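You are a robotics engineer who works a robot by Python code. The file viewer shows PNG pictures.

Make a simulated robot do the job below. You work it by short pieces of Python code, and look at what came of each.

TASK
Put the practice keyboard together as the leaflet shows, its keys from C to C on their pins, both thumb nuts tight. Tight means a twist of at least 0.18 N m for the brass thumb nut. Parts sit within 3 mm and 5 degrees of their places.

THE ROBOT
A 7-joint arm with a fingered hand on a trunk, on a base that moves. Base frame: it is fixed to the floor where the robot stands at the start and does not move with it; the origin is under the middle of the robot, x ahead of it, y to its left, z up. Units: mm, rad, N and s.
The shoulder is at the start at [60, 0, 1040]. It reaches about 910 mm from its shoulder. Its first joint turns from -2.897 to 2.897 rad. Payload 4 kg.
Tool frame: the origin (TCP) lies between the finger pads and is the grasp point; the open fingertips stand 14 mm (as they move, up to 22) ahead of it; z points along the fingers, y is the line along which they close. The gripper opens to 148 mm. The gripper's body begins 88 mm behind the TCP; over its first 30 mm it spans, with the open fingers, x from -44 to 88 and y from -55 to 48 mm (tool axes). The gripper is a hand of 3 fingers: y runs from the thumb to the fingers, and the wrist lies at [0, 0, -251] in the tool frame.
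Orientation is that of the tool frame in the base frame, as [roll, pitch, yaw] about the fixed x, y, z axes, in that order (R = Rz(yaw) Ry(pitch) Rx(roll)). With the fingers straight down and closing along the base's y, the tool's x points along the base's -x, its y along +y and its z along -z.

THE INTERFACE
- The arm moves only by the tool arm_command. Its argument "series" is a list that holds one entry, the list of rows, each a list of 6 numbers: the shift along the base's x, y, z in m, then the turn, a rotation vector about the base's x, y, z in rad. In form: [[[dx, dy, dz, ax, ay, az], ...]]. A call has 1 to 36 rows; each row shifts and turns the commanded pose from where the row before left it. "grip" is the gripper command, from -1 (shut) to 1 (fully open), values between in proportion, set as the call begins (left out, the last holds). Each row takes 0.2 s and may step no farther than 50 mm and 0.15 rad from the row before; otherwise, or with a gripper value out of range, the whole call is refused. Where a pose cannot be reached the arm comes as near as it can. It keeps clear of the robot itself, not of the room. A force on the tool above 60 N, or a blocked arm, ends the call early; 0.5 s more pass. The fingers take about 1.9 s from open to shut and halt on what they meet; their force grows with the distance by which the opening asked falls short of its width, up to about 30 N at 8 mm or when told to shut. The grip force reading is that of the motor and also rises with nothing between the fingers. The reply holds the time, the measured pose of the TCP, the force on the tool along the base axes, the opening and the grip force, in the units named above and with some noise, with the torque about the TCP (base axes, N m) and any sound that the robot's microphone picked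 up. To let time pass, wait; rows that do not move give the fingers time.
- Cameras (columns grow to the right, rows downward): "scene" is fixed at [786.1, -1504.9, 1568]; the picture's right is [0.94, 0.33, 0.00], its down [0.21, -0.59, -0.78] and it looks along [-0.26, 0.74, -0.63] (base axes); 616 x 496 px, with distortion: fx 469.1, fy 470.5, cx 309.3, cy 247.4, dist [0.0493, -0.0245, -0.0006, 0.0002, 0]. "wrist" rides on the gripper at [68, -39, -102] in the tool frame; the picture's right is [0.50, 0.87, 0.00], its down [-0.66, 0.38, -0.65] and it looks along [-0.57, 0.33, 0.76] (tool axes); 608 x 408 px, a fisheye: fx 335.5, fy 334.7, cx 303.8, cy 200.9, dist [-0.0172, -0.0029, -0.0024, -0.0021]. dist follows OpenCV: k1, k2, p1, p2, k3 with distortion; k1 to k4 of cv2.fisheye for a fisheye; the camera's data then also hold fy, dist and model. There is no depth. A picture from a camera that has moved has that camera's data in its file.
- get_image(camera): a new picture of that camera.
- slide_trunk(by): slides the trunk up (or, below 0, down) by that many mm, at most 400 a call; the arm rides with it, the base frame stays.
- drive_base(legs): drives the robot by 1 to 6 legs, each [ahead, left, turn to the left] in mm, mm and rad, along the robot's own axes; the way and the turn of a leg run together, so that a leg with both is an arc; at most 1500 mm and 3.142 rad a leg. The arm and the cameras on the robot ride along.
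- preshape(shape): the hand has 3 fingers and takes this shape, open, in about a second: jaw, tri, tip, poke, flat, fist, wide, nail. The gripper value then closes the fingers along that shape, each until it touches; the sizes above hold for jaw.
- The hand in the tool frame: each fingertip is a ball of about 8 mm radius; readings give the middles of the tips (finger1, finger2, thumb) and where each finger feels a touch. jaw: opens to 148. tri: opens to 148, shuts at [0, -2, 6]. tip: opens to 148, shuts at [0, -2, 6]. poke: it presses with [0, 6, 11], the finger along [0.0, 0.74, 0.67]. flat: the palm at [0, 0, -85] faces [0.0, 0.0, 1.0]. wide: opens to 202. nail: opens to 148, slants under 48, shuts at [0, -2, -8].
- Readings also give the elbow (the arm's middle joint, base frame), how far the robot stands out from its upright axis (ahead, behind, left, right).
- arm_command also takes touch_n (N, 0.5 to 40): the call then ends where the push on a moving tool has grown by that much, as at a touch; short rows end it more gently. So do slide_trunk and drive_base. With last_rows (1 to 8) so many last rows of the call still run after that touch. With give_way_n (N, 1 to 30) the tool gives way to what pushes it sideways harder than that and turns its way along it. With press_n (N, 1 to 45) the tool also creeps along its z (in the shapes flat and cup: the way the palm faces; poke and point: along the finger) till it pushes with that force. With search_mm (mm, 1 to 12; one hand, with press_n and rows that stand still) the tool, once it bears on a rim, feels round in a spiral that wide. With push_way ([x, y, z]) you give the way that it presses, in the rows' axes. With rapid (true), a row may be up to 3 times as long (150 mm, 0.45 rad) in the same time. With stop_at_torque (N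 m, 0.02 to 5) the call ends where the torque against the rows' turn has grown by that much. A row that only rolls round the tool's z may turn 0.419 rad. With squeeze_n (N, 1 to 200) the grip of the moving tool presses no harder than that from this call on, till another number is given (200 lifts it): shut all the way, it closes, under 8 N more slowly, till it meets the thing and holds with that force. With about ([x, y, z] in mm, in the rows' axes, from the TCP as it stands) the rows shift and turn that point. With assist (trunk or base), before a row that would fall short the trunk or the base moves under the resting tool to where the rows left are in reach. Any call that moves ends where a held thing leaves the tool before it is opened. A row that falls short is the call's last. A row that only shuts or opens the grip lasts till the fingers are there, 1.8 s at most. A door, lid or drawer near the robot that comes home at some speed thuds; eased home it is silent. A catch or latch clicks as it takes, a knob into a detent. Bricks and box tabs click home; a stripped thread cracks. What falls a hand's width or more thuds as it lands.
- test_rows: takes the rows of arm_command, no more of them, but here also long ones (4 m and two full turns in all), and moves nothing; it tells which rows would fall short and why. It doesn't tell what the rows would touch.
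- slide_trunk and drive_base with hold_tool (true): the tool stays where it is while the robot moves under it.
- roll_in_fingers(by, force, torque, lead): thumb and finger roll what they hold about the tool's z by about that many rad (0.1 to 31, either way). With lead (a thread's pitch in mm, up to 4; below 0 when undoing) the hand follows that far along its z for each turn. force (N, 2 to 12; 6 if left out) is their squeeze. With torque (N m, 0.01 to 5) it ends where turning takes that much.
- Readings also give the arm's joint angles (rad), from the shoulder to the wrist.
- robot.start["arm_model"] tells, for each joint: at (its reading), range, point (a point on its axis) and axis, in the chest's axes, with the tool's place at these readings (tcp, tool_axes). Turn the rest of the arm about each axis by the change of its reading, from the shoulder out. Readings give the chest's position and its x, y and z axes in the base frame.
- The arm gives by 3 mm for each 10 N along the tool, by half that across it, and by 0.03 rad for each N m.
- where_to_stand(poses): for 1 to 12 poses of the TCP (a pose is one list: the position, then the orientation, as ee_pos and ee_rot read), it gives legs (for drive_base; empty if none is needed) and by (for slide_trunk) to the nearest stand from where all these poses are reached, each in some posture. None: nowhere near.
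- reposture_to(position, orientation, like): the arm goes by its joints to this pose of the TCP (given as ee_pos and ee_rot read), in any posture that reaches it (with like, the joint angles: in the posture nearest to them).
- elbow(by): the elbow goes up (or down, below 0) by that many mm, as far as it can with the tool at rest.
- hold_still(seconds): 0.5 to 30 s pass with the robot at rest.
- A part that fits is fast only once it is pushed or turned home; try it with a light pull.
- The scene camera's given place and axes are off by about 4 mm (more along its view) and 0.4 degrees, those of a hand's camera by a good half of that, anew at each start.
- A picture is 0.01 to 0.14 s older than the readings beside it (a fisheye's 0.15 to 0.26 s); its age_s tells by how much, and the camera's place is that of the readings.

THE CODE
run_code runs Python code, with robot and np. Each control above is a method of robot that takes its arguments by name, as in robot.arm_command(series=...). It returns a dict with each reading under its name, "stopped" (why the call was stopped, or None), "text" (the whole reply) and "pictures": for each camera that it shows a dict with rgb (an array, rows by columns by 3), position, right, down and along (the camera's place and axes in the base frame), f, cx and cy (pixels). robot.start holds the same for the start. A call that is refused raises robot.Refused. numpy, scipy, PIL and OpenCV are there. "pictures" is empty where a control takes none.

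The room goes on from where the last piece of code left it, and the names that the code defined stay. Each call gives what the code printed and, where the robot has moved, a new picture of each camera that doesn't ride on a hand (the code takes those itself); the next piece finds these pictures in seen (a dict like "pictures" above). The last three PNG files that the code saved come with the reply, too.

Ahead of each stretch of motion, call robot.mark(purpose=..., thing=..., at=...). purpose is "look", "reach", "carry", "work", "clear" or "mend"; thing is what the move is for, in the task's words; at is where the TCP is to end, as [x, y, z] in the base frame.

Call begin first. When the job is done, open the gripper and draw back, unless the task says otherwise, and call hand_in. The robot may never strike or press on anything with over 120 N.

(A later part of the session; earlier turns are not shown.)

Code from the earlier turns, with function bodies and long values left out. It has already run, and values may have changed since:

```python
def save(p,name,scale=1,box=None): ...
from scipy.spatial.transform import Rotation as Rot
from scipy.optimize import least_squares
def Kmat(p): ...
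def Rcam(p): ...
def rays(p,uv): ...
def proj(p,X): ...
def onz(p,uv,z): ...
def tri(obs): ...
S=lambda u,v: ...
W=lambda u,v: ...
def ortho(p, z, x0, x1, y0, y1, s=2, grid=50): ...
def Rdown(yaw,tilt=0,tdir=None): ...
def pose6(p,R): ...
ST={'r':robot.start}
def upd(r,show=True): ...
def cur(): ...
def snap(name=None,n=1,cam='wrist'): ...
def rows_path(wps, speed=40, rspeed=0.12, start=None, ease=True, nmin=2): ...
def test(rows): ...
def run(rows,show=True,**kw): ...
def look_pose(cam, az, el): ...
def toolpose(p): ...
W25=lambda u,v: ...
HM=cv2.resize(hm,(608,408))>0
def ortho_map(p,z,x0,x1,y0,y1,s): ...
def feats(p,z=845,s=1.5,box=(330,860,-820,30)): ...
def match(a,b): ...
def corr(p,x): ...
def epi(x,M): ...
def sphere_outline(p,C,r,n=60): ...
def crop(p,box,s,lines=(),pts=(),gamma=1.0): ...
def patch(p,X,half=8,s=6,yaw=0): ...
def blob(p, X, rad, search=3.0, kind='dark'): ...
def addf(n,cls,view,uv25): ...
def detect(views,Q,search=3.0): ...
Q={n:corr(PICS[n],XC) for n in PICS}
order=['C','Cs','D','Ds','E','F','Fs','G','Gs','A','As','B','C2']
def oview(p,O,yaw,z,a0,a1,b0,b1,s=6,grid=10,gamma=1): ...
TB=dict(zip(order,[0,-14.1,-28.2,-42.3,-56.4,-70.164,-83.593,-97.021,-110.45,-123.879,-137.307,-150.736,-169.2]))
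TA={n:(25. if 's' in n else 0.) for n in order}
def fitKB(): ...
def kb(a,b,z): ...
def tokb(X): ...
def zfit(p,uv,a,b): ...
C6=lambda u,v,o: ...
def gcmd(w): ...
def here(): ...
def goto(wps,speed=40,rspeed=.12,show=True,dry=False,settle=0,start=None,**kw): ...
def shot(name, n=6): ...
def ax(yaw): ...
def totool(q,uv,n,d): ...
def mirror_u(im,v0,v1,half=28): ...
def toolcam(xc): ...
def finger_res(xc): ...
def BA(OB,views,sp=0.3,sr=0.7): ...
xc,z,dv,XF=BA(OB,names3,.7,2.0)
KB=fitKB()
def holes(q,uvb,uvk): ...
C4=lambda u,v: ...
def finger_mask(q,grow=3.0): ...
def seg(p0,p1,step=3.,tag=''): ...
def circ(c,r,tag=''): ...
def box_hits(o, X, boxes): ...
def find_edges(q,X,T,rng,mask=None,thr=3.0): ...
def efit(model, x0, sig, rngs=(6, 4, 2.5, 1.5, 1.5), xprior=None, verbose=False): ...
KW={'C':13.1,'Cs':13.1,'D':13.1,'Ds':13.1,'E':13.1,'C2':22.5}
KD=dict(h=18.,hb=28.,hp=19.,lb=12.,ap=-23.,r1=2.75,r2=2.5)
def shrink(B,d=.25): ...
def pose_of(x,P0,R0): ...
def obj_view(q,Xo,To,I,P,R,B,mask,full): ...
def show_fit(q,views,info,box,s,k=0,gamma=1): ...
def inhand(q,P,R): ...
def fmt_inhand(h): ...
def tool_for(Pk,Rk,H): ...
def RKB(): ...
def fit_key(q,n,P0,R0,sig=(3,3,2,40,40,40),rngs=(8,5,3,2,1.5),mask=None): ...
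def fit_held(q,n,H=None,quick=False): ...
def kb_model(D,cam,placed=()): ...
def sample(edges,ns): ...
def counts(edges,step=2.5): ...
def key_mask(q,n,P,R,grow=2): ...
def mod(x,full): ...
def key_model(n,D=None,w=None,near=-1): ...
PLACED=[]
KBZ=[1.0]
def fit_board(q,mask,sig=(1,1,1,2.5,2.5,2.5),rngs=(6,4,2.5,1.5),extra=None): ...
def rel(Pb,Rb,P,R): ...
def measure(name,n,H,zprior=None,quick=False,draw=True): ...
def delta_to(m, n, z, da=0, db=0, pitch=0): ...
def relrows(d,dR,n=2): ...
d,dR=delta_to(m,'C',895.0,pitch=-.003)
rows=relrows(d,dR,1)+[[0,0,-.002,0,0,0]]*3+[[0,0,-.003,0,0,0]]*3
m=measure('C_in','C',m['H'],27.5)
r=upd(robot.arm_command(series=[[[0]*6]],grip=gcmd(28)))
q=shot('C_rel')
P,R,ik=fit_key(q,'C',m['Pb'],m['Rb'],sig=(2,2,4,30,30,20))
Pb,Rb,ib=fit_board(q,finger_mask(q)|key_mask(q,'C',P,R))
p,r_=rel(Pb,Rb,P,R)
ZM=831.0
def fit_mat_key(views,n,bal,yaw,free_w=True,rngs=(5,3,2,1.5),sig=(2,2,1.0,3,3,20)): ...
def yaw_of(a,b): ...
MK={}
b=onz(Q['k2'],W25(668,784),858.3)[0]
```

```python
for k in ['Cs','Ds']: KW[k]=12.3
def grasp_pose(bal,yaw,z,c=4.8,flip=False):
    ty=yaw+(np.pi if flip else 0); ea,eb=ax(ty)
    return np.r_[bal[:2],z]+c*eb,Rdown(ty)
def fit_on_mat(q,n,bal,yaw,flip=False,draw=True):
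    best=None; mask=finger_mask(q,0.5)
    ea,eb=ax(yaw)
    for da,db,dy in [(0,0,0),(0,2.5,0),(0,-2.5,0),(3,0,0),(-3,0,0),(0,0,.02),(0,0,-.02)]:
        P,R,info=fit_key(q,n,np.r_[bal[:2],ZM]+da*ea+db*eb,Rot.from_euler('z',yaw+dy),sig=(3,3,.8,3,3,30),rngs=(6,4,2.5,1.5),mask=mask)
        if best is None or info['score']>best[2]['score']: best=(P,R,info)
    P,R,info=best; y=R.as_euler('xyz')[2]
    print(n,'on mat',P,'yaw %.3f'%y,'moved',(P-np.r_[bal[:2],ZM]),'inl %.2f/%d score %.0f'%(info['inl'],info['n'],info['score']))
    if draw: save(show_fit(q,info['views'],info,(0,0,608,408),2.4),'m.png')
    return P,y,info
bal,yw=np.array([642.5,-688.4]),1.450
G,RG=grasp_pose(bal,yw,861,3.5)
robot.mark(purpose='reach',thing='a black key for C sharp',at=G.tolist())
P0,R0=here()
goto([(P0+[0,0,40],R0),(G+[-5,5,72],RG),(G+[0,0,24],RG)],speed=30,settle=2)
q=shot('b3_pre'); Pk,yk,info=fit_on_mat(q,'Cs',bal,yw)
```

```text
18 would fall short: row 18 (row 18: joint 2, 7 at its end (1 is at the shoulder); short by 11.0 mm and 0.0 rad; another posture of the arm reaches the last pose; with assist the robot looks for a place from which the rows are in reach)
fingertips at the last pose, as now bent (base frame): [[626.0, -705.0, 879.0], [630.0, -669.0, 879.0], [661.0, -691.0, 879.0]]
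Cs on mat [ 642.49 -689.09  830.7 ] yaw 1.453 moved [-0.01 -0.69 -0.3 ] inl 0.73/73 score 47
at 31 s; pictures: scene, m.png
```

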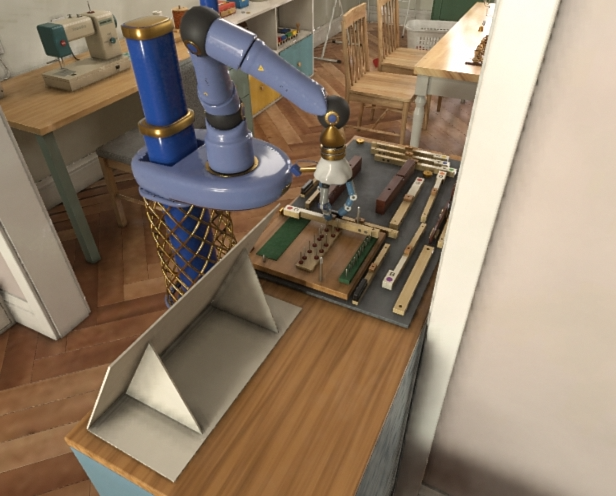

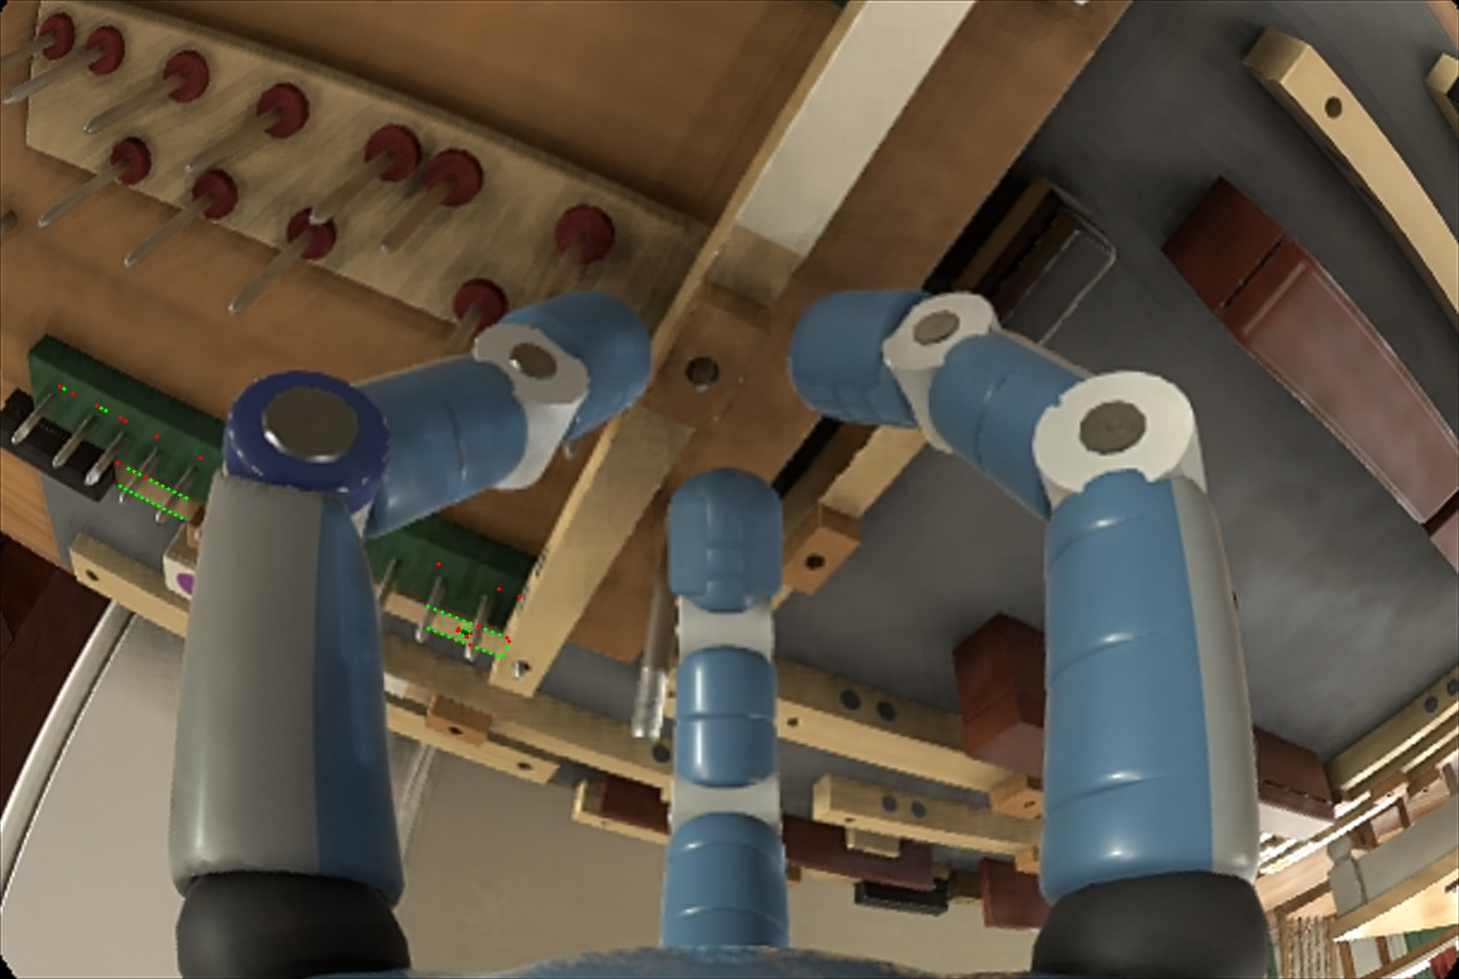

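```python
AM=robot.start['arm_model']; JA=np.array(AM['at']); JR=np.array(AM['range']); JP=np.array(AM['point']); JX=np.array(AM['axis']); JX/=np.linalg.norm(JX,axis=1)[:,None]
def rotm(a,t):
    K=np.array([[0,-a[2],a[1]],[a[2],0,-a[0]],[-a[1],a[0],0]]); return np.eye(3)+np.sin(t)*K+(1-np.cos(t))*K@K
def chest():
    r=ST['r']; return np.array(r['chest position'],float),np.array(r['chest axes'],float).T
def fk(j,ch=None):
    c,A=ch or chest(); R=np.eye(3); t=np.zeros(3); pts=[];axs=[]
    for i in range(7):
        pts.append(c+A@(R@JP[i]+t)); axs.append(A@R@JX[i]); Ri=rotm(JX[i],j[i]-JA[i]); t=R@(JP[i]-Ri@JP[i])+t; R=R@Ri
    return c+A@(R@np.array(AM['tcp'])+t),A@R@np.array(AM['tool_axes']).T,np.array(pts),np.array(axs)
def ik(P,R,j0,ch=None,w=0.02):
    Rm=R.as_matrix()
    def f(j):
        p,r,_,_=fk(j,ch); return np.r_[p-P,300*Rot.from_matrix(r@Rm.T).as_rotvec(),w*(j-j0)]
    s=least_squares(f,np.clip(j0,JR[:,0]+1e-3,JR[:,1]-1e-3),bounds=(JR[:,0],JR[:,1])); return s.x,np.linalg.norm(s.fun[:6])
j=np.array(ST['r']['joint angles']); print(fk(j)[0],cur()[0])
def family(P,R,ch=None,n=40,seed=0):
    rs=np.random.RandomState(seed); out=[]
    for i in range(n):
        j0=rs.uniform(JR[:,0],JR[:,1]); j,e=ik(P,R,j0,ch)
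        if e<.5: out.append(np.r_[j,fk(j,ch)[2][3]])
    out=np.array(out); 
    return out[np.lexsort((out[:,0],np.sign(out[:,1]),np.sign(out[:,5])))] if len(out) else out
print(family(G,RG,n=60))
```

```text
[ 502.6  -561.84  898.14] [ 502.6 -560.4  898.4]
[[  -2.2    -1.47   -1.51    1.06    1.63   -1.67    0.13  317.15 -654.84 1076.54]
 [  -0.1     1.49   -1.67    1.06   -1.59   -1.7    -0.96  455.27 -422.6  1069.78]
 [  -0.09    1.31   -1.35    1.06   -1.91   -1.51   -0.92  446.85 -425.35 1118.37]
 [  -0.05    1.21   -1.15    1.06   -2.1    -1.41   -0.88  437.77 -434.37 1145.25]
 [   0.03    1.09   -0.88    1.06   -2.36   -1.3    -0.79  422.96 -452.65 1173.99]
 [   0.26    0.95   -0.32    1.06   -2.86   -1.17   -0.56  390.02 -500.82 1206.09]
 [   0.58    0.95    0.32    1.06    2.86   -1.17   -0.27  354.88 -560.31 1206.06]
 [   0.74    1.03    0.69    1.06    2.53   -1.24   -0.11  336.69 -595.22 1188.69]
 [   0.83    1.78    2.23    1.06    1.02   -2.01    0.05  341.04 -634.34  992.25]
 [   0.85    1.13    0.98    1.06    2.26   -1.34   -0.    324.72 -621.38 1163.79]
 [   0.86    1.15    1.01    1.06    2.23   -1.35    0.01  323.63 -624.02 1160.41]
 [   0.86    1.16    1.04    1.06    2.21   -1.36    0.02  322.91 -625.81 1158.  ]
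 [   0.9     1.23    1.19    1.06    2.06   -1.43    0.06  318.78 -637.1  1139.82]
 [   0.94    1.47    1.63    1.06    1.63   -1.67    0.13  317.21 -654.87 1076.04]
 [  -2.45   -1.     -2.57    1.06   -0.51    1.21    2.99  341.86 -584.87 1195.36]
 [  -2.45   -1.     -2.57    1.06   -0.51    1.21    2.99  341.86 -584.87 1195.36]
 [   0.16    0.99   -0.55    1.06    0.49    1.21    2.48  403.63 -479.97 1196.89]
 [   0.29    0.95   -0.27    1.06    0.24    1.16    2.61  387.33 -505.09 1207.3 ]
 [   0.4     0.93   -0.05    1.06    0.04    1.15    2.71  374.71 -525.72 1210.42]
 [   0.44    0.93    0.04    1.06   -0.04    1.15    2.75  369.79 -534.05 1210.45]
 [   0.71    1.01    0.61    1.06   -0.55    1.22    3.    339.99 -588.58 1193.15]
 [   0.71    1.01    0.61    1.06   -0.55    1.22    3.    339.99 -588.58 1193.15]]
at 31 s; pictures: none, as the robot has not moved
```

```python
def goto(wps,speed=40,rspeed=.12,show=True,dry=False,settle=0,start=None,force=False,**kw):
    rows=rows_path(wps,speed,rspeed,start=start or here())
    t=robot.test_rows(series=[rows[:36]])
    if dry: print(len(rows),t['text']); return None
    if 'every row is in reach' not in t['text'] and not force: raise RuntimeError(t['text'])
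    r=run(rows+[[0]*6]*settle,show,**kw)
    P,R=here()
    if show: print('err',P-np.array(wps[-1][0]),np.round((R*wps[-1][1].inv()).as_rotvec()*1000,1),'j',r['joint angles'],'tips',r['fingertips'])
    return r
goto([(P0+[0,0,40],R0),(G+[-5,5,79],RG),(G+[0,0,53],RG)],speed=30,dry=True)
goto([(P0+[0,0,42],R0),(G+[0,0,79],RG)],speed=30)
r=upd(robot.slide_trunk(by=-55)); upd(robot.hold_still(seconds=.5))
q=shot('b3_pre'); Pk,yk,info=fit_on_mat(q,'Cs',bal,yw)
```

```text
17 would fall short: row 16 (row 16: joint 7 at its end (1 is at the shoulder); short by 10.0 mm and 0.017 rad; another posture of the arm reaches the last pose; with assist the robot looks for a place from which the rows are in reach)
fingertips at the last pose, as now bent (base frame): [[626.0, -705.0, 908.0], [630.0, -669.0, 908.0], [661.0, -691.0, 908.0]]
Traceback (most recent call last):
  File "code45", line 12, in <module>
    goto([(P0+[0,0,42],R0),(G+[0,0,79],RG)],speed=30)
    ~~~~^^^^^^^^^^^^^^^^^^^^^^^^^^^^^^^^^^^^^^^^^^^^^
  File "code45", line 6, in goto
    if 'every row is in reach' not in t['text'] and not force: raise RuntimeError(t['text'])
                                                               ^^^^^^^^^^^^^^^^^^^^^^^^^^^^^
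RuntimeError: would fall short: row 16 (row 16: joint 7 at its end (1 is at the shoulder); short by 6.0 mm and 0.017 rad; another posture of the arm reaches the last pose; with assist the robot looks for a place from which the rows are in reach)
fingertips at the last pose, as now bent (base frame): [[626.0, -705.0, 934.0], [630.0, -669.0, 934.0], [661.0, -691.0, 934.0]]
at 31 s; pictures: scene
```

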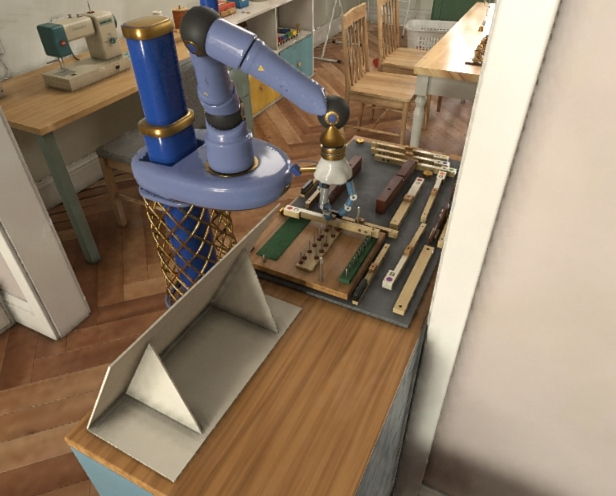

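```python
def ik_sw(P,R,j0,j3,ch=None):
    Rm=R.as_matrix()
    def f(y):
        j=np.r_[y[:2],j3,y[2:]]; p,r,_,_=fk(j,ch); return np.r_[p-P,300*Rot.from_matrix(r@Rm.T).as_rotvec()]
    s=least_squares(f,np.r_[j0[:2],j0[3:]]); return np.r_[s.x[:2],j3,s.x[2:]],np.linalg.norm(s.fun)
def scan(P,R,dz=0,dy=0,dx=0,j7=-2.9):
    c,A=chest(); ch=(c+A@[dx,dy,dz],A); j=np.array([-2.3,-1.0,-2.5,1.1,-.5,1.2,j7])
    for j3 in (-2.5,-2.2,-1.9,-1.7,-1.5,-1.3):
        j,e=ik_sw(P,R,j,j3,ch); print(j,round(e,1))
for dz,dy in [(0,0),(-60,0),(0,-150),(0,-300)]:
    print(dz,dy); scan(G,RG,dz,dy)
```

```text
0 0
[-2.42 -1.02 -2.5   1.06 -0.57  1.23 -3.27] 0.0
[-2.31 -1.12 -2.2   1.06 -0.85  1.32 -3.16] 0.0
[-2.23 -1.25 -1.9   1.06 -1.13  1.46 -3.07] 0.0
[-2.2  -1.36 -1.7   1.06 -1.32  1.56 -3.03] 0.0
[-2.2  -1.47 -1.5   1.06 -1.52  1.68 -3.01] 0.0
[-2.22 -1.59 -1.3   1.06 -1.72  1.8  -3.02] 0.0
-60 0
[-2.43 -0.95 -2.5   0.98 -0.52  1.35 -3.31] 0.0
[-2.33 -1.04 -2.2   0.98 -0.78  1.43 -3.2 ] 0.0
[-2.26 -1.16 -1.9   0.98 -1.05  1.54 -3.11] 0.0
[-2.23 -1.26 -1.7   0.98 -1.24  1.64 -3.07] 0.0
[-2.23 -1.36 -1.5   0.98 -1.44  1.74 -3.05] 0.0
[-2.25 -1.47 -1.3   0.98 -1.63  1.85 -3.04] 0.0
0 -150
[-2.59 -0.88 -2.5   1.34 -0.54  1.1  -2.97] 0.0
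[-2.45 -1.   -2.2   1.34 -0.81  1.21 -2.82] 0.0
[-2.35 -1.17 -1.9   1.34 -1.09  1.37 -2.7 ] 0.0
[-2.31 -1.31 -1.7   1.34 -1.29  1.51 -2.65] 0.0
[-2.31 -1.46 -1.5   1.34 -1.48  1.66 -2.62] 0.0
[-2.33 -1.61 -1.3   1.34 -1.68  1.82 -2.62] 0.0
0 -300
[-2.86 -0.86 -2.5   1.37 -0.54  1.08 -2.69] 0.0
[-2.71 -0.98 -2.2   1.37 -0.81  1.19 -2.54] 0.0
[-2.6  -1.16 -1.9   1.37 -1.09  1.36 -2.42] 0.0
[-2.57 -1.3  -1.7   1.37 -1.28  1.5  -2.36] 0.0
[-2.56 -1.46 -1.5   1.37 -1.48  1.66 -2.33] 0.0
[-2.59 -1.62 -1.3   1.37 -1.67  1.83 -2.33] 0.0
at 31 s; pictures: none, as the robot has not moved
```

```python
robot.mark(purpose='clear',thing='the low C key',at=(P0+[0,0,48]).tolist())
goto([(P0+[0,0,48],Rdown(-.12))],speed=30)
robot.mark(purpose='reach',thing='a black key for C sharp',at=G.tolist())
r=upd(robot.drive_base(legs=[[14,-100,0]])); print(r['robot x, y, heading'],r['chest position'])
goto([(G+[-8,2,68],RG),(G+[0,0,24],RG)],speed=30,settle=2)
q=shot('b3_pre'); Pk,yk,info=fit_on_mat(q,'Cs',bal,yw)
```

```text
{'t': 32.0, 'stopped': None, 'ee_pos': [502.9, -560.9, 946.2], 'ee_rot': [3.137, 0.002, 3.022], 'wrist_force': [-0.7, 0.3, -0.5], 'moment': [-0.03, 0.0, -0.03], 'width': 28.6, 'gripper_force': 0.0}
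err [ 0.27 -0.31 -0.33] [ 4.1 -2.8  0.7] j [-1.89, -0.616, -1.906, 1.874, -0.644, 1.129, -1.337] tips [[17.9, 11.0, 5.2], [-18.7, 10.7, 6.2], [0.1, -21.4, 6.2]]
{'t': 33.4, 'stopped': None, 'ee_pos': [505.3, -662.0, 946.4], 'ee_rot': [3.139, -0.006, 3.021], 'wrist_force': [-0.4, 0.0, -0.3], 'moment': [0.03, 0.02, -0.01], 'width': 28.6, 'gripper_force': 0.1}
[62.0, -475.4, -0.116] [63.7, -476.3, 1040.5]
{'t': 37.2, 'stopped': None, 'ee_pos': [638.8, -686.2, 885.8], 'ee_rot': [3.14, 0.001, -1.691], 'wrist_force': [-0.5, 0.5, -0.2], 'moment': [0.01, 0.03, -0.04], 'width': 28.6, 'gripper_force': 0.0}
err [-0.75  1.2   1.27] [0.6 1.5 1.9] j [-2.246, -1.136, -1.873, 1.339, -1.072, 1.407, -2.801] tips [[17.9, 11.0, 5.2], [-18.7, 10.7, 6.2], [0.1, -21.4, 6.2]]
Cs on mat [ 642.2  -688.7   831.82] yaw 1.451 moved [-0.3  -0.3   0.82] inl 0.95/186 score 175
at 37 s; pictures: scene, m.png
```

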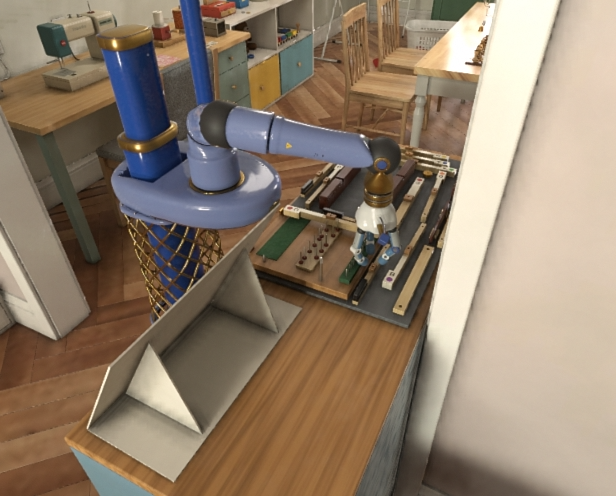

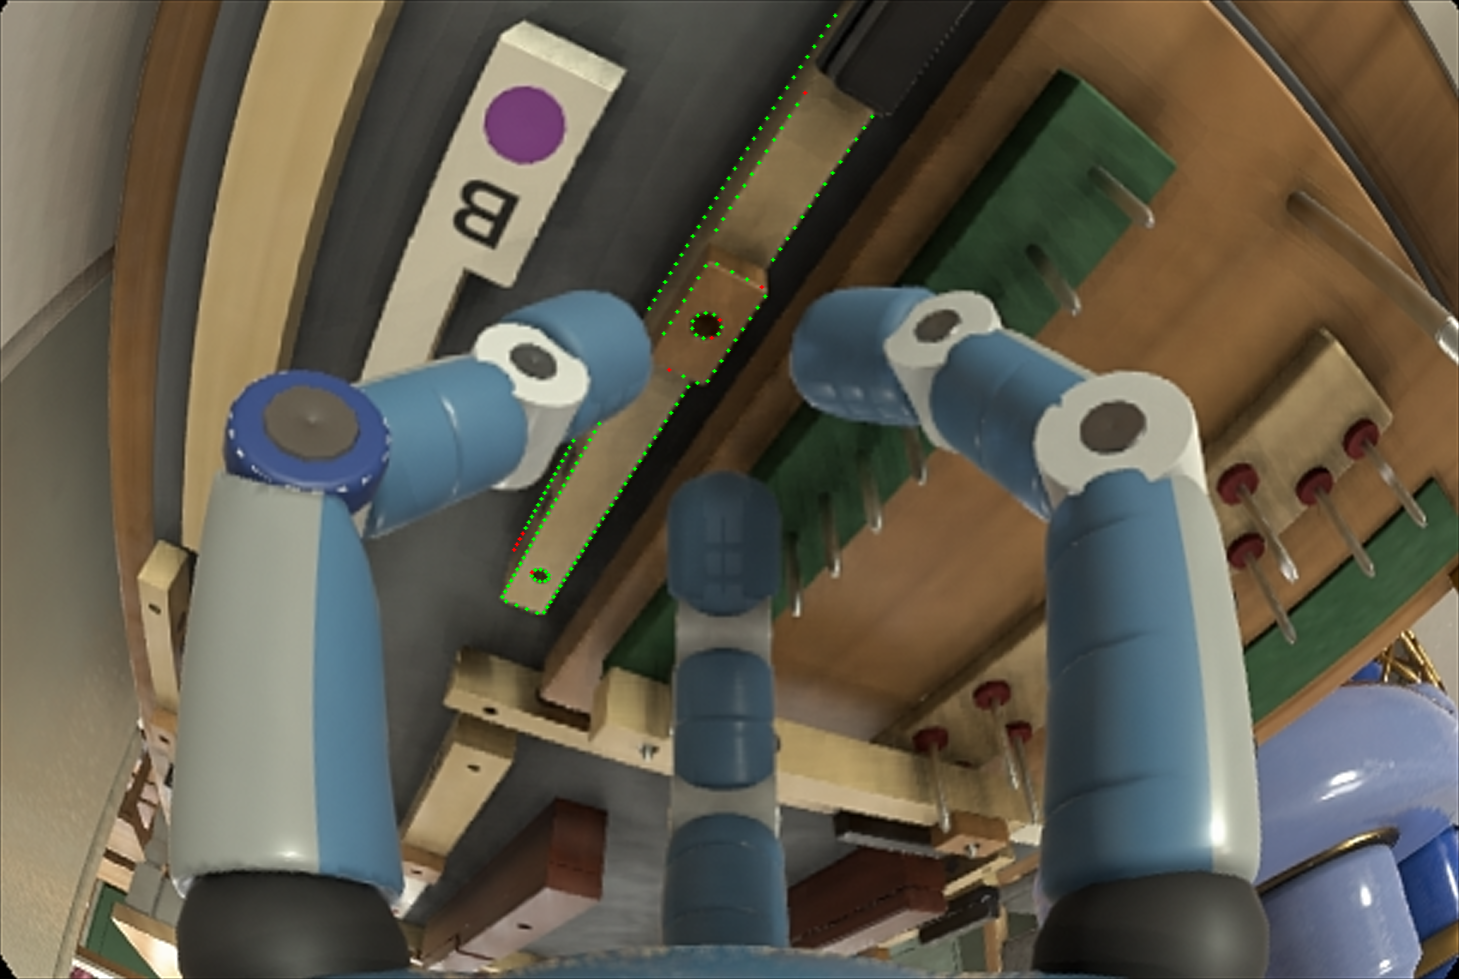

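```python
def descend_to(q,Pk,yk,hz,c,flip=False,Rt=None,touch=2.5,**kw):
    G,RG=grasp_pose(Pk,yk,Pk[2]+hz,c,flip); RG=Rt or RG
    d=G-q['P']; dR=RG*q['R'].inv(); n=max(3,int(np.ceil(-d[2]/5)))
    rows=[list(np.r_[d[:2]/2000,d[2]/n/1000,dR.as_rotvec()/2])]*2+[[0,0,d[2]/n/1000,0,0,0]]*(n-2)
    r=run(rows+[[0]*6]*2,touch_n=touch,**kw); print(r.get('mean force'),r['fingertips'],r.get('touch')); return r
r=descend_to(q,Pk,yk,30.0,3.5)
q=shot('b3_low'); Pk2,yk2,info=fit_on_mat(q,'Cs',Pk,yk); print(fmt_inhand(inhand(q,Pk2,Rot.from_euler('z',yk2))))
save(show_fit(q,info['views'],info,(160,60,460,300),4.5),'m.png')
```

```text
{'t': 39.2, 'stopped': "stopped in row 7: the force on the tool changed by as much as was asked; the commanded pose now lies on the row's line, as far along as the tool got", 'ee_pos': [639.3, -689.2, 861.7], 'ee_rot': [3.14, 0.001, -1.691], 'wrist_force': [1.7, -0.9, 1.9], 'moment': [0.01, -0.04, 0.03], 'width': 27.9, 'gripper_force': 0.0}
STOPPED stopped in row 7: the force on the tool changed by as much as was asked; the commanded pose now lies on the row's line, as far along as the tool got
[1.54, 0.71, 1.82] [[17.9, 10.6, 5.5], [-19.3, 10.3, 5.7], [0.1, -21.4, 6.2]] [[18.6, 16.1, 13.0], [-19.2, 16.1, 12.9], None]
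Cs on mat [ 641.16 -688.35  830.95] yaw 1.450 moved [-1.05  0.34 -0.05] inl 0.92/204 score 182
in hand [-0.76 -2.58 30.69] rot(mrad) [-0.7  0.4 -0.7]
at 39 s; pictures: scene, m.png
```

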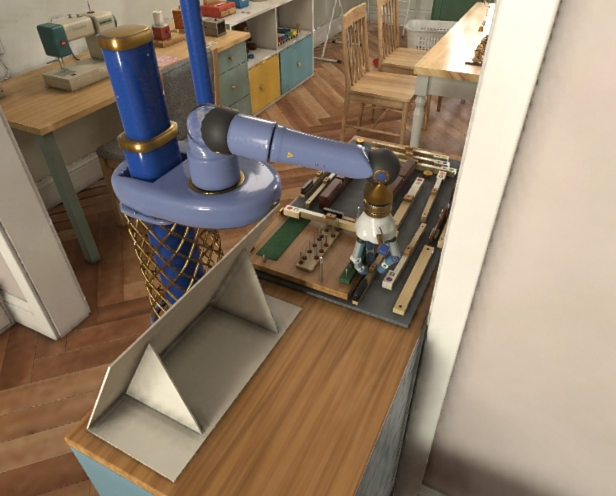

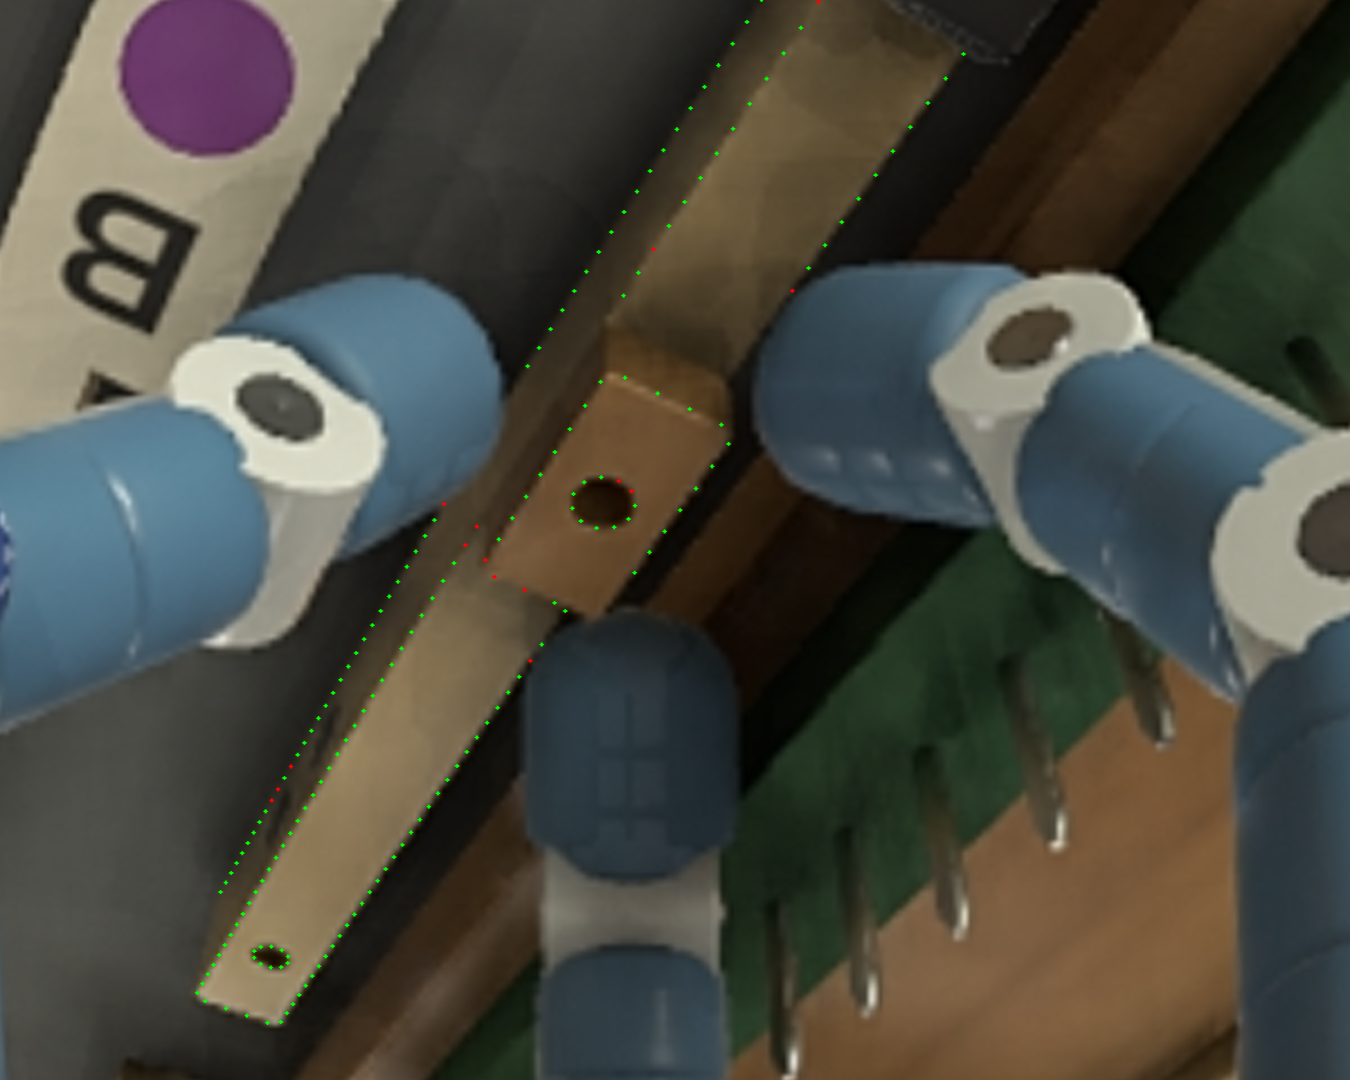

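```python
r=upd(robot.arm_command(series=[[[0.0004,0,-.0008,0,0,0],[0]*6]],grip=-1,squeeze_n=8)); print(r['fingertips'],r.get('touch'),r.get('mean force'))
r=upd(robot.hold_still(seconds=.5)); print(r['fingertips'],r.get('touch'))
q=shot('b3_grip'); P,R,info=fit_held(q,'Cs',inhand(q,Pk2,Rot.from_euler('z',yk2))); H=inhand(q,P,R); print(fmt_inhand(H),info['inl'],P-Pk2)
save(show_fit(q,info['views'],info,(160,60,460,300),4.5),'m.png')
```

```text
{'t': 40.6, 'stopped': None, 'ee_pos': [638.6, -688.8, 861.2], 'ee_rot': [3.14, 0.001, -1.691], 'wrist_force': [0.0, -0.6, 0.4], 'moment': [-0.03, 0.03, 0.01], 'width': 16.5, 'gripper_force': 8.2}
[[7.2, 7.1, 2.5], [-6.6, 7.1, 3.1], [-0.2, -16.7, 6.3]] [[5.9, 1.9, 3.8], [-5.7, 1.8, 4.3], [0.0, -11.4, 5.5]] None
{'t': 41.1, 'stopped': None, 'ee_pos': [638.6, -688.8, 861.3], 'ee_rot': [3.14, 0.001, -1.691], 'wrist_force': [-0.3, -0.2, 0.3], 'moment': [-0.02, 0.02, -0.04], 'width': 16.4, 'gripper_force': 7.7}
[[7.2, 7.1, 2.5], [-6.6, 7.1, 3.1], [-0.2, -16.7, 6.3]] [[6.0, 2.3, 3.5], [-6.2, 1.8, 3.5], [-0.3, -12.3, 5.2]]
in hand [-0.27 -2.78 28.16] rot(mrad) [91.5  4.2 -4.8] 0.9096045197740112 [ 0.64 -1.07  1.73]
at 41 s; pictures: scene, m.png
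```

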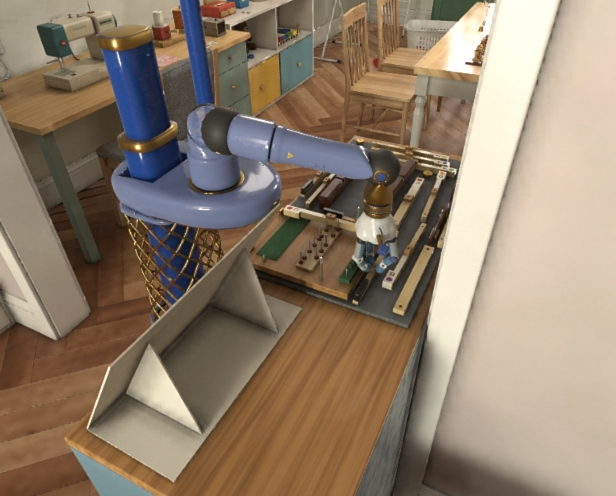

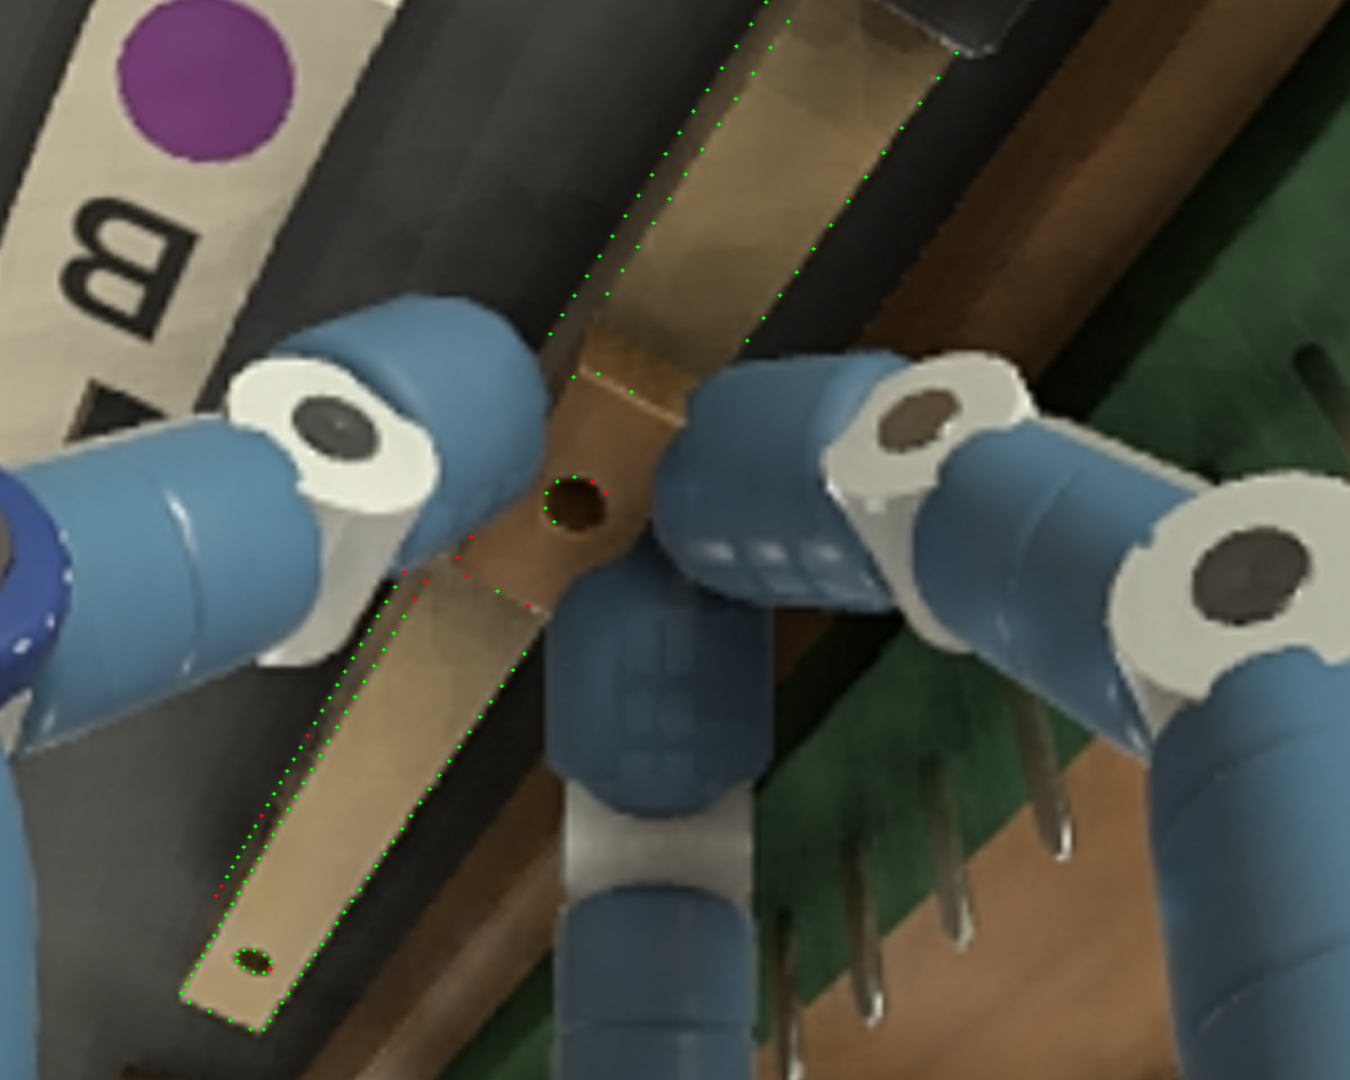

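```python
def trap(n,ramp):
    w=np.minimum(1,np.minimum(np.arange(n)+.6,n-np.arange(n)-.4)/ramp); return np.r_[0,np.cumsum(w)]/w.sum()
def arc_rows(P0,R0,P1,R1,ztop,z0c,z1c,turn=None,v=42,vz=30):
    # rise to ztop, travel and turn while above z0c / z1c, sink to P1
    P0=np.array(P0,float);P1=np.array(P1,float)
    D=R1*R0.inv(); f=D.apply([1,0,0]); dy=np.arctan2(f[1],f[0])
    if turn is not None: dy+=2*np.pi*np.round((turn-dy)/(2*np.pi))
    Dt=(Rot.from_euler('z',-dy)*D).as_rotvec(); L=np.linalg.norm((P1-P0)[:2])
    def prof(dist,vmax,ramp):
        n=1
        while np.diff(trap(n,ramp)).max()*abs(dist)>vmax: n+=1
        return n
    nl=max(prof(L,v,2.5),prof(np.hypot(dy,np.linalg.norm(Dt)),.142,2.5),2); su=trap(max(prof(ztop-P0[2],vz,2),2),2); sd=trap(max(prof(ztop-P1[2],vz*.75,2),2),2); sl=trap(nl,2.5)
    zu=P0[2]+su*(ztop-P0[2]); zd=ztop+sd*(P1[2]-ztop)
    ta=int(np.argmax(zu>=min(z0c,ztop)-1e-6)); k=int(np.sum(zd>=min(z1c,ztop)-1e-6))-1
    tc=max(ta+nl-k,len(zu)-1); N=max(tc+len(zd)-1,ta+nl); t=np.arange(N+1)
    z=np.where(t<tc,zu[np.minimum(t,len(zu)-1)],zd[np.clip(t-tc,0,len(zd)-1)]); s=sl[np.clip(t-ta,0,nl)]
    pp=np.c_[P0[:2]+np.outer(s,(P1-P0)[:2]),z]; rr=Rot.from_rotvec(np.outer(s*dy,[0,0,1]))*Rot.from_rotvec(np.outer(s,Dt))*R0
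    rows=np.c_[np.diff(pp,axis=0)/1000,(rr[1:]*rr[:-1].inv()).as_rotvec()]
    if np.linalg.norm(rows[:,:3],axis=1).max()>.0495: return arc_rows(P0,R0,P1,R1,ztop,z0c,z1c,turn,v*.9,vz*.9)
    return rows.tolist()
def test_long(rows):
    if len(rows)>36:
        a=np.array(rows); new=[]; i=0; extra=len(rows)-36
        while i<len(a):
            if extra>0 and i+1<len(a):
                new.append(list(np.r_[a[i,:3]+a[i+1,:3],(Rot.from_rotvec(a[i+1,3:])*Rot.from_rotvec(a[i,3:])).as_rotvec()])); i+=2; extra-=1
            else: new.append(list(a[i])); i+=1
        rows=new
    return robot.test_rows(series=[rows])['text']
def arc(P1,R1,ztop,z0c,z1c,turn=None,settle=2,dry=False,v=42,vz=30,**kw):
    P0,R0=here(); rows=arc_rows(P0,R0,P1,R1,ztop,z0c,z1c,turn,v,vz); t=test_long(rows)
    if dry: print(len(rows),t); return
    if 'every row is in reach' not in t: raise RuntimeError(t)
    rows=rows+[[0]*6]*settle
    r=run(rows,**kw); P,R=here(); print('rows',len(rows),'err',P-P1,np.round((R*R1.inv()).as_rotvec()*1000,1),'j',r['joint angles'],'tips',r['fingertips'],r.get('touch'))
    return r
KB[:2]=kb(-.3,-.1,0)[:2]; KB[2]-=.0017; KBZ[0]=1.3
def carry_key(n,H,turn=None,z0c=905,relax=(0,-1.2,.6,-.025),**kw):
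    Hh=(H[0]+relax[:3],H[1]*Rot.from_rotvec([relax[3],0,0]))
    Pt,Rt=tool_for(kb(TA[n],TB[n],899+KBZ[0]),RKB(),Hh)
    robot.mark(purpose='carry',thing='the %s key'%NAME[n],at=(Pt-[0,0,26]).tolist())
    return arc(Pt,Rt,962,z0c+28,948,turn,**kw)
NAME=dict(zip(order,['low C','C sharp','D','D sharp','E','F','F sharp','G','G sharp','A','A sharp','B','high C']))
carry_key('Cs',H,relax=(0,0,.3,-.02),squeeze_n=10)
m=measure('Cs_hov','Cs',H)
```

```text
{'t': 45.6, 'stopped': None, 'ee_pos': [523.5, -576.3, 927.9], 'ee_rot': [-3.068, 0.002, 3.029], 'wrist_force': [0.5, -0.6, -0.3], 'moment': [0.02, 0.01, 0.0], 'width': 15.8, 'gripper_force': 9.9}
rows 22 err [ 0.06  1.32 -0.41] [-0.6  1.3  3.5] j [-2.142, -0.597, -1.939, 1.944, -0.719, 1.091, -1.049] tips [[6.5, 5.9, 3.2], [-6.0, 6.4, 2.9], [-0.2, -16.7, 6.3]] [[3.8, 2.4, 4.2], [-4.3, 2.1, 3.7], [-0.1, -11.7, 5.0]]
in hand [-1.15 -2.59 29.9 ] rot(mrad) [74.5 19.8 -9.5] key inl 0.78/170 board inl 0.86/539 [-0.38  0.76  0.77 -0.42  1.37  0.52]
 bal hole [  1.43   0.72 896.47] back hole [  1.42   0.52 895.09] rot [ 2.88 15.34 -2.32]
at 46 s; pictures: scene, m.png
```

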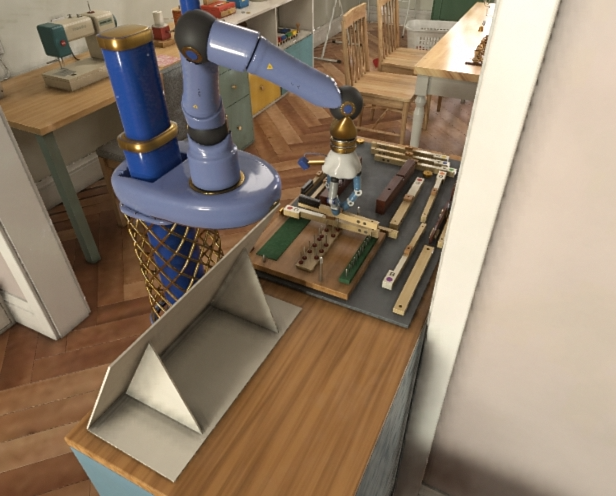

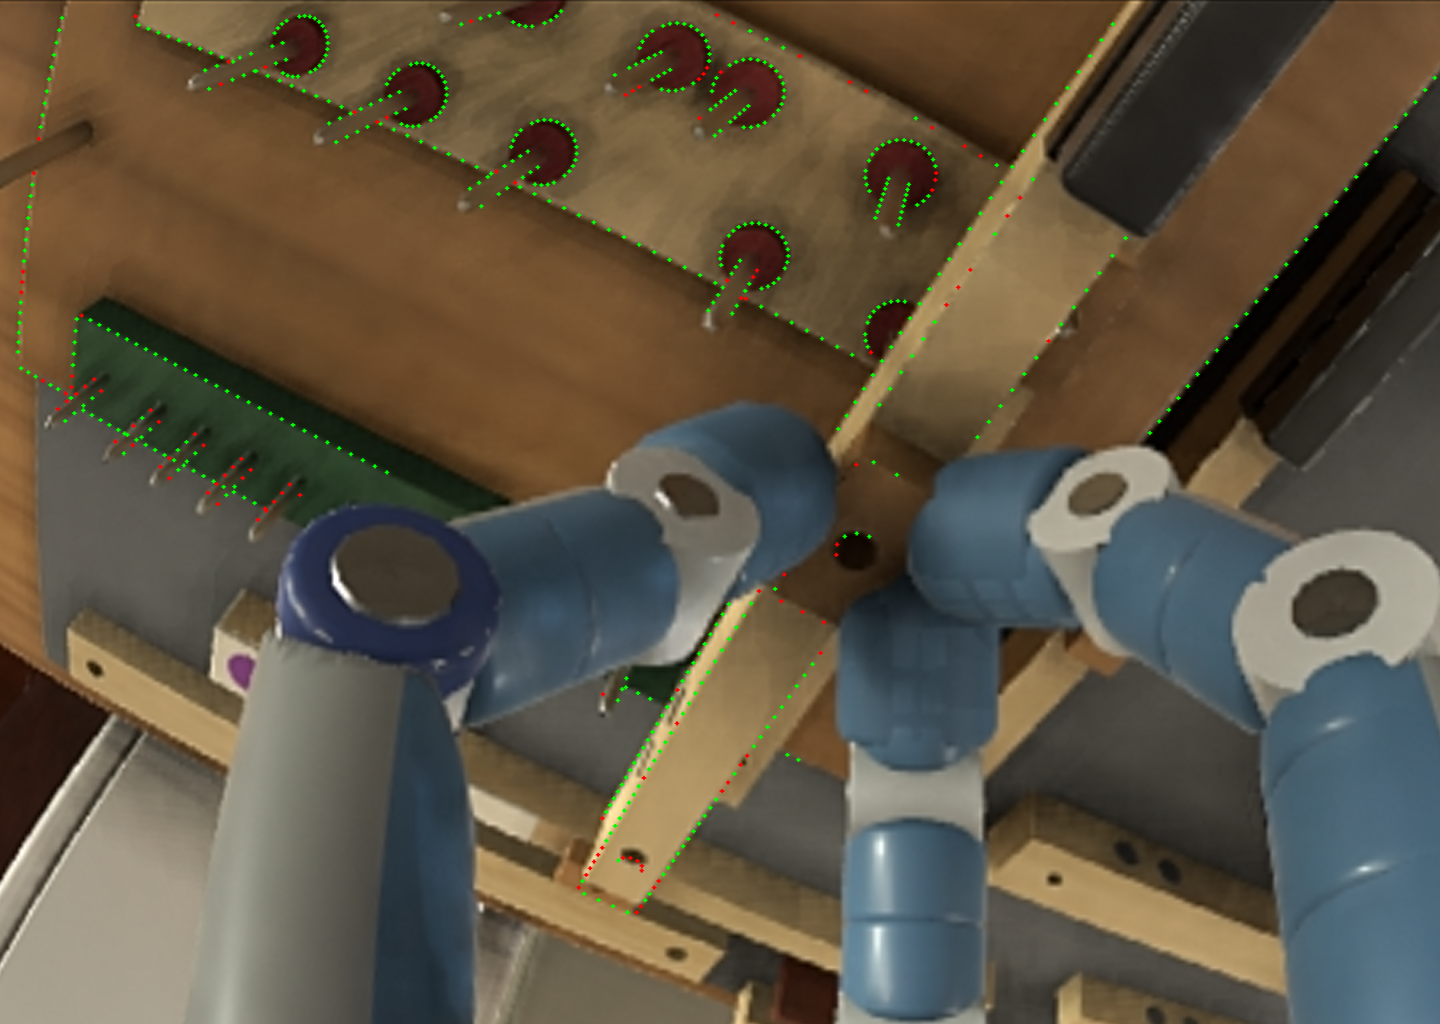

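```python
def efit(model,x0,sig,rngs=(6,4,2.5,1.5,1.5),xprior=None,extra=None):
    x=np.array(x0,float); xp=x.copy() if xprior is None else np.array(xprior,float); sig=np.array(sig,float)
    if extra is not None: x=least_squares(lambda y:np.r_[extra(y),(y-xp)/sig],x,x_scale=sig).x
    for rng in rngs:
        ob=[]
        for q,X,T,vis,mask,I in model(x,True):
            uv,n,ok,g=find_edges(q,X,T,rng,mask); ob.append((uv,n,ok&vis,np.clip(g/15,.3,1),I))
        def res(y):
            r=[(np.einsum('ij,ij->i',proj(m[0],m[1][o[2]])-o[0][o[2]],o[1][o[2]])*o[3][o[2]]) for m,o in zip(model(y,False),ob)]
            r=np.concatenate(r); c=max(.25,rng/6)
            return np.r_[np.sign(r)*np.sqrt(np.log1p((r/c)**2))*c/.6,(y-xp)/sig,extra(y) if extra else []]
        s=least_squares(res,x,x_scale=sig,max_nfev=25); x=s.x
    rr=[np.einsum('ij,ij->i',proj(m[0],m[1])-o[0],o[1]) for m,o in zip(model(x,False),ob)]
    allr=np.concatenate([r[o[2]] for r,o in zip(rr,ob)])
    cov=np.linalg.inv(s.jac.T@s.jac)
    return x,dict(n=len(allr),med=np.median(abs(allr)),inl=np.mean(abs(allr)<.5),sd=np.sqrt(np.diag(cov)),ob=ob,rr=rr,cov=cov)
def key_holes(n): return np.array([[0,0,KD['hb']],[90 if 's' in n else 115,0,KD['h']]])
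def find_holes(q,n,P,R,search=(3.5,6)):
    out=[]; mask=finger_mask(q,-3)
    for X,rad,sr in zip(key_holes(n),(KD['r1'],KD['r2']),search):
        Y,uv,sc=blob(q,P+R.apply(X),rad,sr)
        if 3<uv[0]<604 and 3<uv[1]<404 and not mask[int(uv[1]),int(uv[0])] and sc>8: out.append((X,uv,sc))
    return out
def fit_key(q,n,P0,R0,sig=(3,3,2,40,40,40),rngs=(8,5,3,2,1.5),mask=None,holes=None):
    mask=finger_mask(q,0.5) if mask is None else mask
    near=1 if R0.inv().apply(q['position']-P0)[1]>0 else -1
    E,B=key_model(n,near=near); Xo,To,I=sample(E,counts(E)); tags=np.array([E[i][3] for i in I])
    def mod(x,full):
        P,R=pose_of(x,P0,R0); return [obj_view(q,Xo,To,I,P,R,B,mask,full)]
    ex=None
    if holes:
        def ex(x):
            P,R=pose_of(x,P0,R0); return ((proj(q,P+R.apply(np.array([h[0] for h in holes])))-[h[1] for h in holes])/.15).ravel()
    x,info=efit(mod,np.zeros(6),sig,rngs,extra=ex); P,R=pose_of(x,P0,R0); info['views']=mod(x,True); info['holes']=ex(x)*.15 if ex else None
    ok=info['ob'][0][2]; r=info['rr'][0]; good=ok&(abs(r)<.5); w=near*KW[n]/2
    u=proj(q,P+R.apply([[-40,w,0],[-40,w,18],[-39,w,18]])); t=u[2]-u[1]; t/=np.linalg.norm(t); sep=abs((u[0]-u[1])@[-t[1],t[0]])
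    wt=np.where(np.isin(tags,['h1','h2','btnend','end','plateend','btn']),2.,1.)
    if sep<3: wt[tags=='bot']=0
    info['score']=(wt*np.exp(-(r/.35)**2)*ok).sum(); info['tags']={str(t):(int((good&(tags==t)).sum()),int((ok&(tags==t)).sum())) for t in set(tags) if (ok&(tags==t)).any()}
    return P,R,info
def fit_held(q,n,H,zs=1.0):
    P0=q['P']+q['R'].apply(H[0]); R0=q['R']*H[1]; holes=find_holes(q,n,P0,R0); best=None; mask=finger_mask(q,0.5)
    for roll in (0,-.04,.04,-.08,.08):
        Rr=R0*Rot.from_rotvec([roll,0,0]); Pr=P0+R0.apply([0,0,24])-Rr.apply([0,0,24])
        P,R,info=fit_key(q,n,Pr,Rr,sig=(3,3,zs,25,40,40),rngs=(5,3,2,1.5),mask=mask,holes=holes)
        if best is None or info['score']>best[2]['score']: best=(P,R,info)
    return best
def measure(name,n,H,zs=.6,draw=True,box=(20,0,470,320)):
    q=shot(name) if name not in Q else Q[name]
    P,R,ik=fit_held(q,n,H,zs); H2=inhand(q,P,R)
    Pb,Rb,ib=fit_board(q,finger_mask(q)|key_mask(q,n,P,R))
    p,r=rel(Pb,Rb,P,R); e1_=p-[TA[n],TB[n],0]; L=90 if 's' in n else 115; e2_=p+r.apply([L,0,0])-[115,TB[n],0]
    print(fmt_inhand(H2),'key inl %.2f/%d'%(ik['inl'],ik['n']),'holes',ik['holes'],'board inl %.2f/%d'%(ib['inl'],ib['n']),ib['x'])
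    print(' bal hole',e1_,'back hole',e2_,'rot',r.as_rotvec()*1000)
    if draw:
        pts=[]
        for inf in (ik,ib):
            m=inf['views'][0]; o=inf['ob'][0]; rr=inf['rr'][0]; uv=proj(q,m[1]); pts+=[(uv[o[2]&(abs(rr)<.5)],(0,255,0)),(uv[o[2]&(abs(rr)>=.5)],(255,0,0))]
        save(crop(q,box,3.0,pts=pts),'m.png')
    return dict(q=q,H=H2,P=P,R=R,Pb=Pb,Rb=Rb,p=p,r=r,ik=ik,ib=ib,e1=e1_,e2=e2_)
q=Q['b3_low']; P,R,info=fit_held(q,'Cs',inhand(q,Pk2,Rot.from_euler('z',yk2)),2); print(fmt_inhand(inhand(q,P,R)),info['holes'],info['tags'])
q=Q['b3_grip']; P,R,info=fit_held(q,'Cs',H,2); H=inhand(q,P,R); print(fmt_inhand(H),info['holes'],info['tags'])
for zs in (2,.6): m=measure('Cs_hov','Cs',H,zs); print(m['ik']['tags'])
```

```text
in hand [-1.29 -2.44 31.33] rot(mrad) [-2.6 -6.6 -2. ] [0.04 0.   0.01 0.  ] {'h1': (10, 11), 'tail': (66, 69), 'bot': (54, 62), 'btnend': (6, 7), 'mid': (20, 25), 'btn': (15, 16), 'h2': (10, 10), 'end': (4, 4)}
in hand [-0.35 -2.76 28.21] rot(mrad) [93.3  4.4 -4.7] [0.09 0.05 0.05 0.05] {'h1': (6, 7), 'tail': (63, 65), 'bot': (51, 56), 'btnend': (3, 5), 'mid': (25, 27), 'btn': (1, 3), 'h2': (10, 10), 'end': (4, 4)}
in hand [ 1.57 -3.09 27.06] rot(mrad) [105.9  57.8  -1.3] key inl 0.67/173 holes [ 0.09  0.03 -0.01 -0.  ] board inl 0.86/540 [-0.38  0.76  0.77 -0.41  1.35  0.5 ]
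 bal hole [ -1.3    0.4  899.33] back hole [ -1.43   0.89 894.51] rot [34.12 53.64  4.54]
{'h1': (3, 6), 'tail': (31, 65), 'bot': (50, 54), 'btnend': (2, 5), 'mid': (15, 26), 'btn': (1, 3), 'h2': (10, 10), 'end': (4, 4)}
in hand [ 0.71 -2.88 28.15] rot(mrad) [100.3  52.2  -2.3] key inl 0.64/174 holes [0.16 0.07 0.02 0.01] board inl 0.86/539 [-0.38  0.76  0.77 -0.42  1.37  0.52]
 bal hole [ -0.44   0.54 898.23] back hole [ -0.54   0.94 893.91] rot [28.53 48.02  3.74]
{'h1': (3, 6), 'tail': (32, 65), 'bot': (51, 55), 'btnend': (1, 5), 'mid': (10, 26), 'btn': (1, 3), 'h2': (10, 10), 'end': (4, 4)}
at 46 s; pictures: m.png
```

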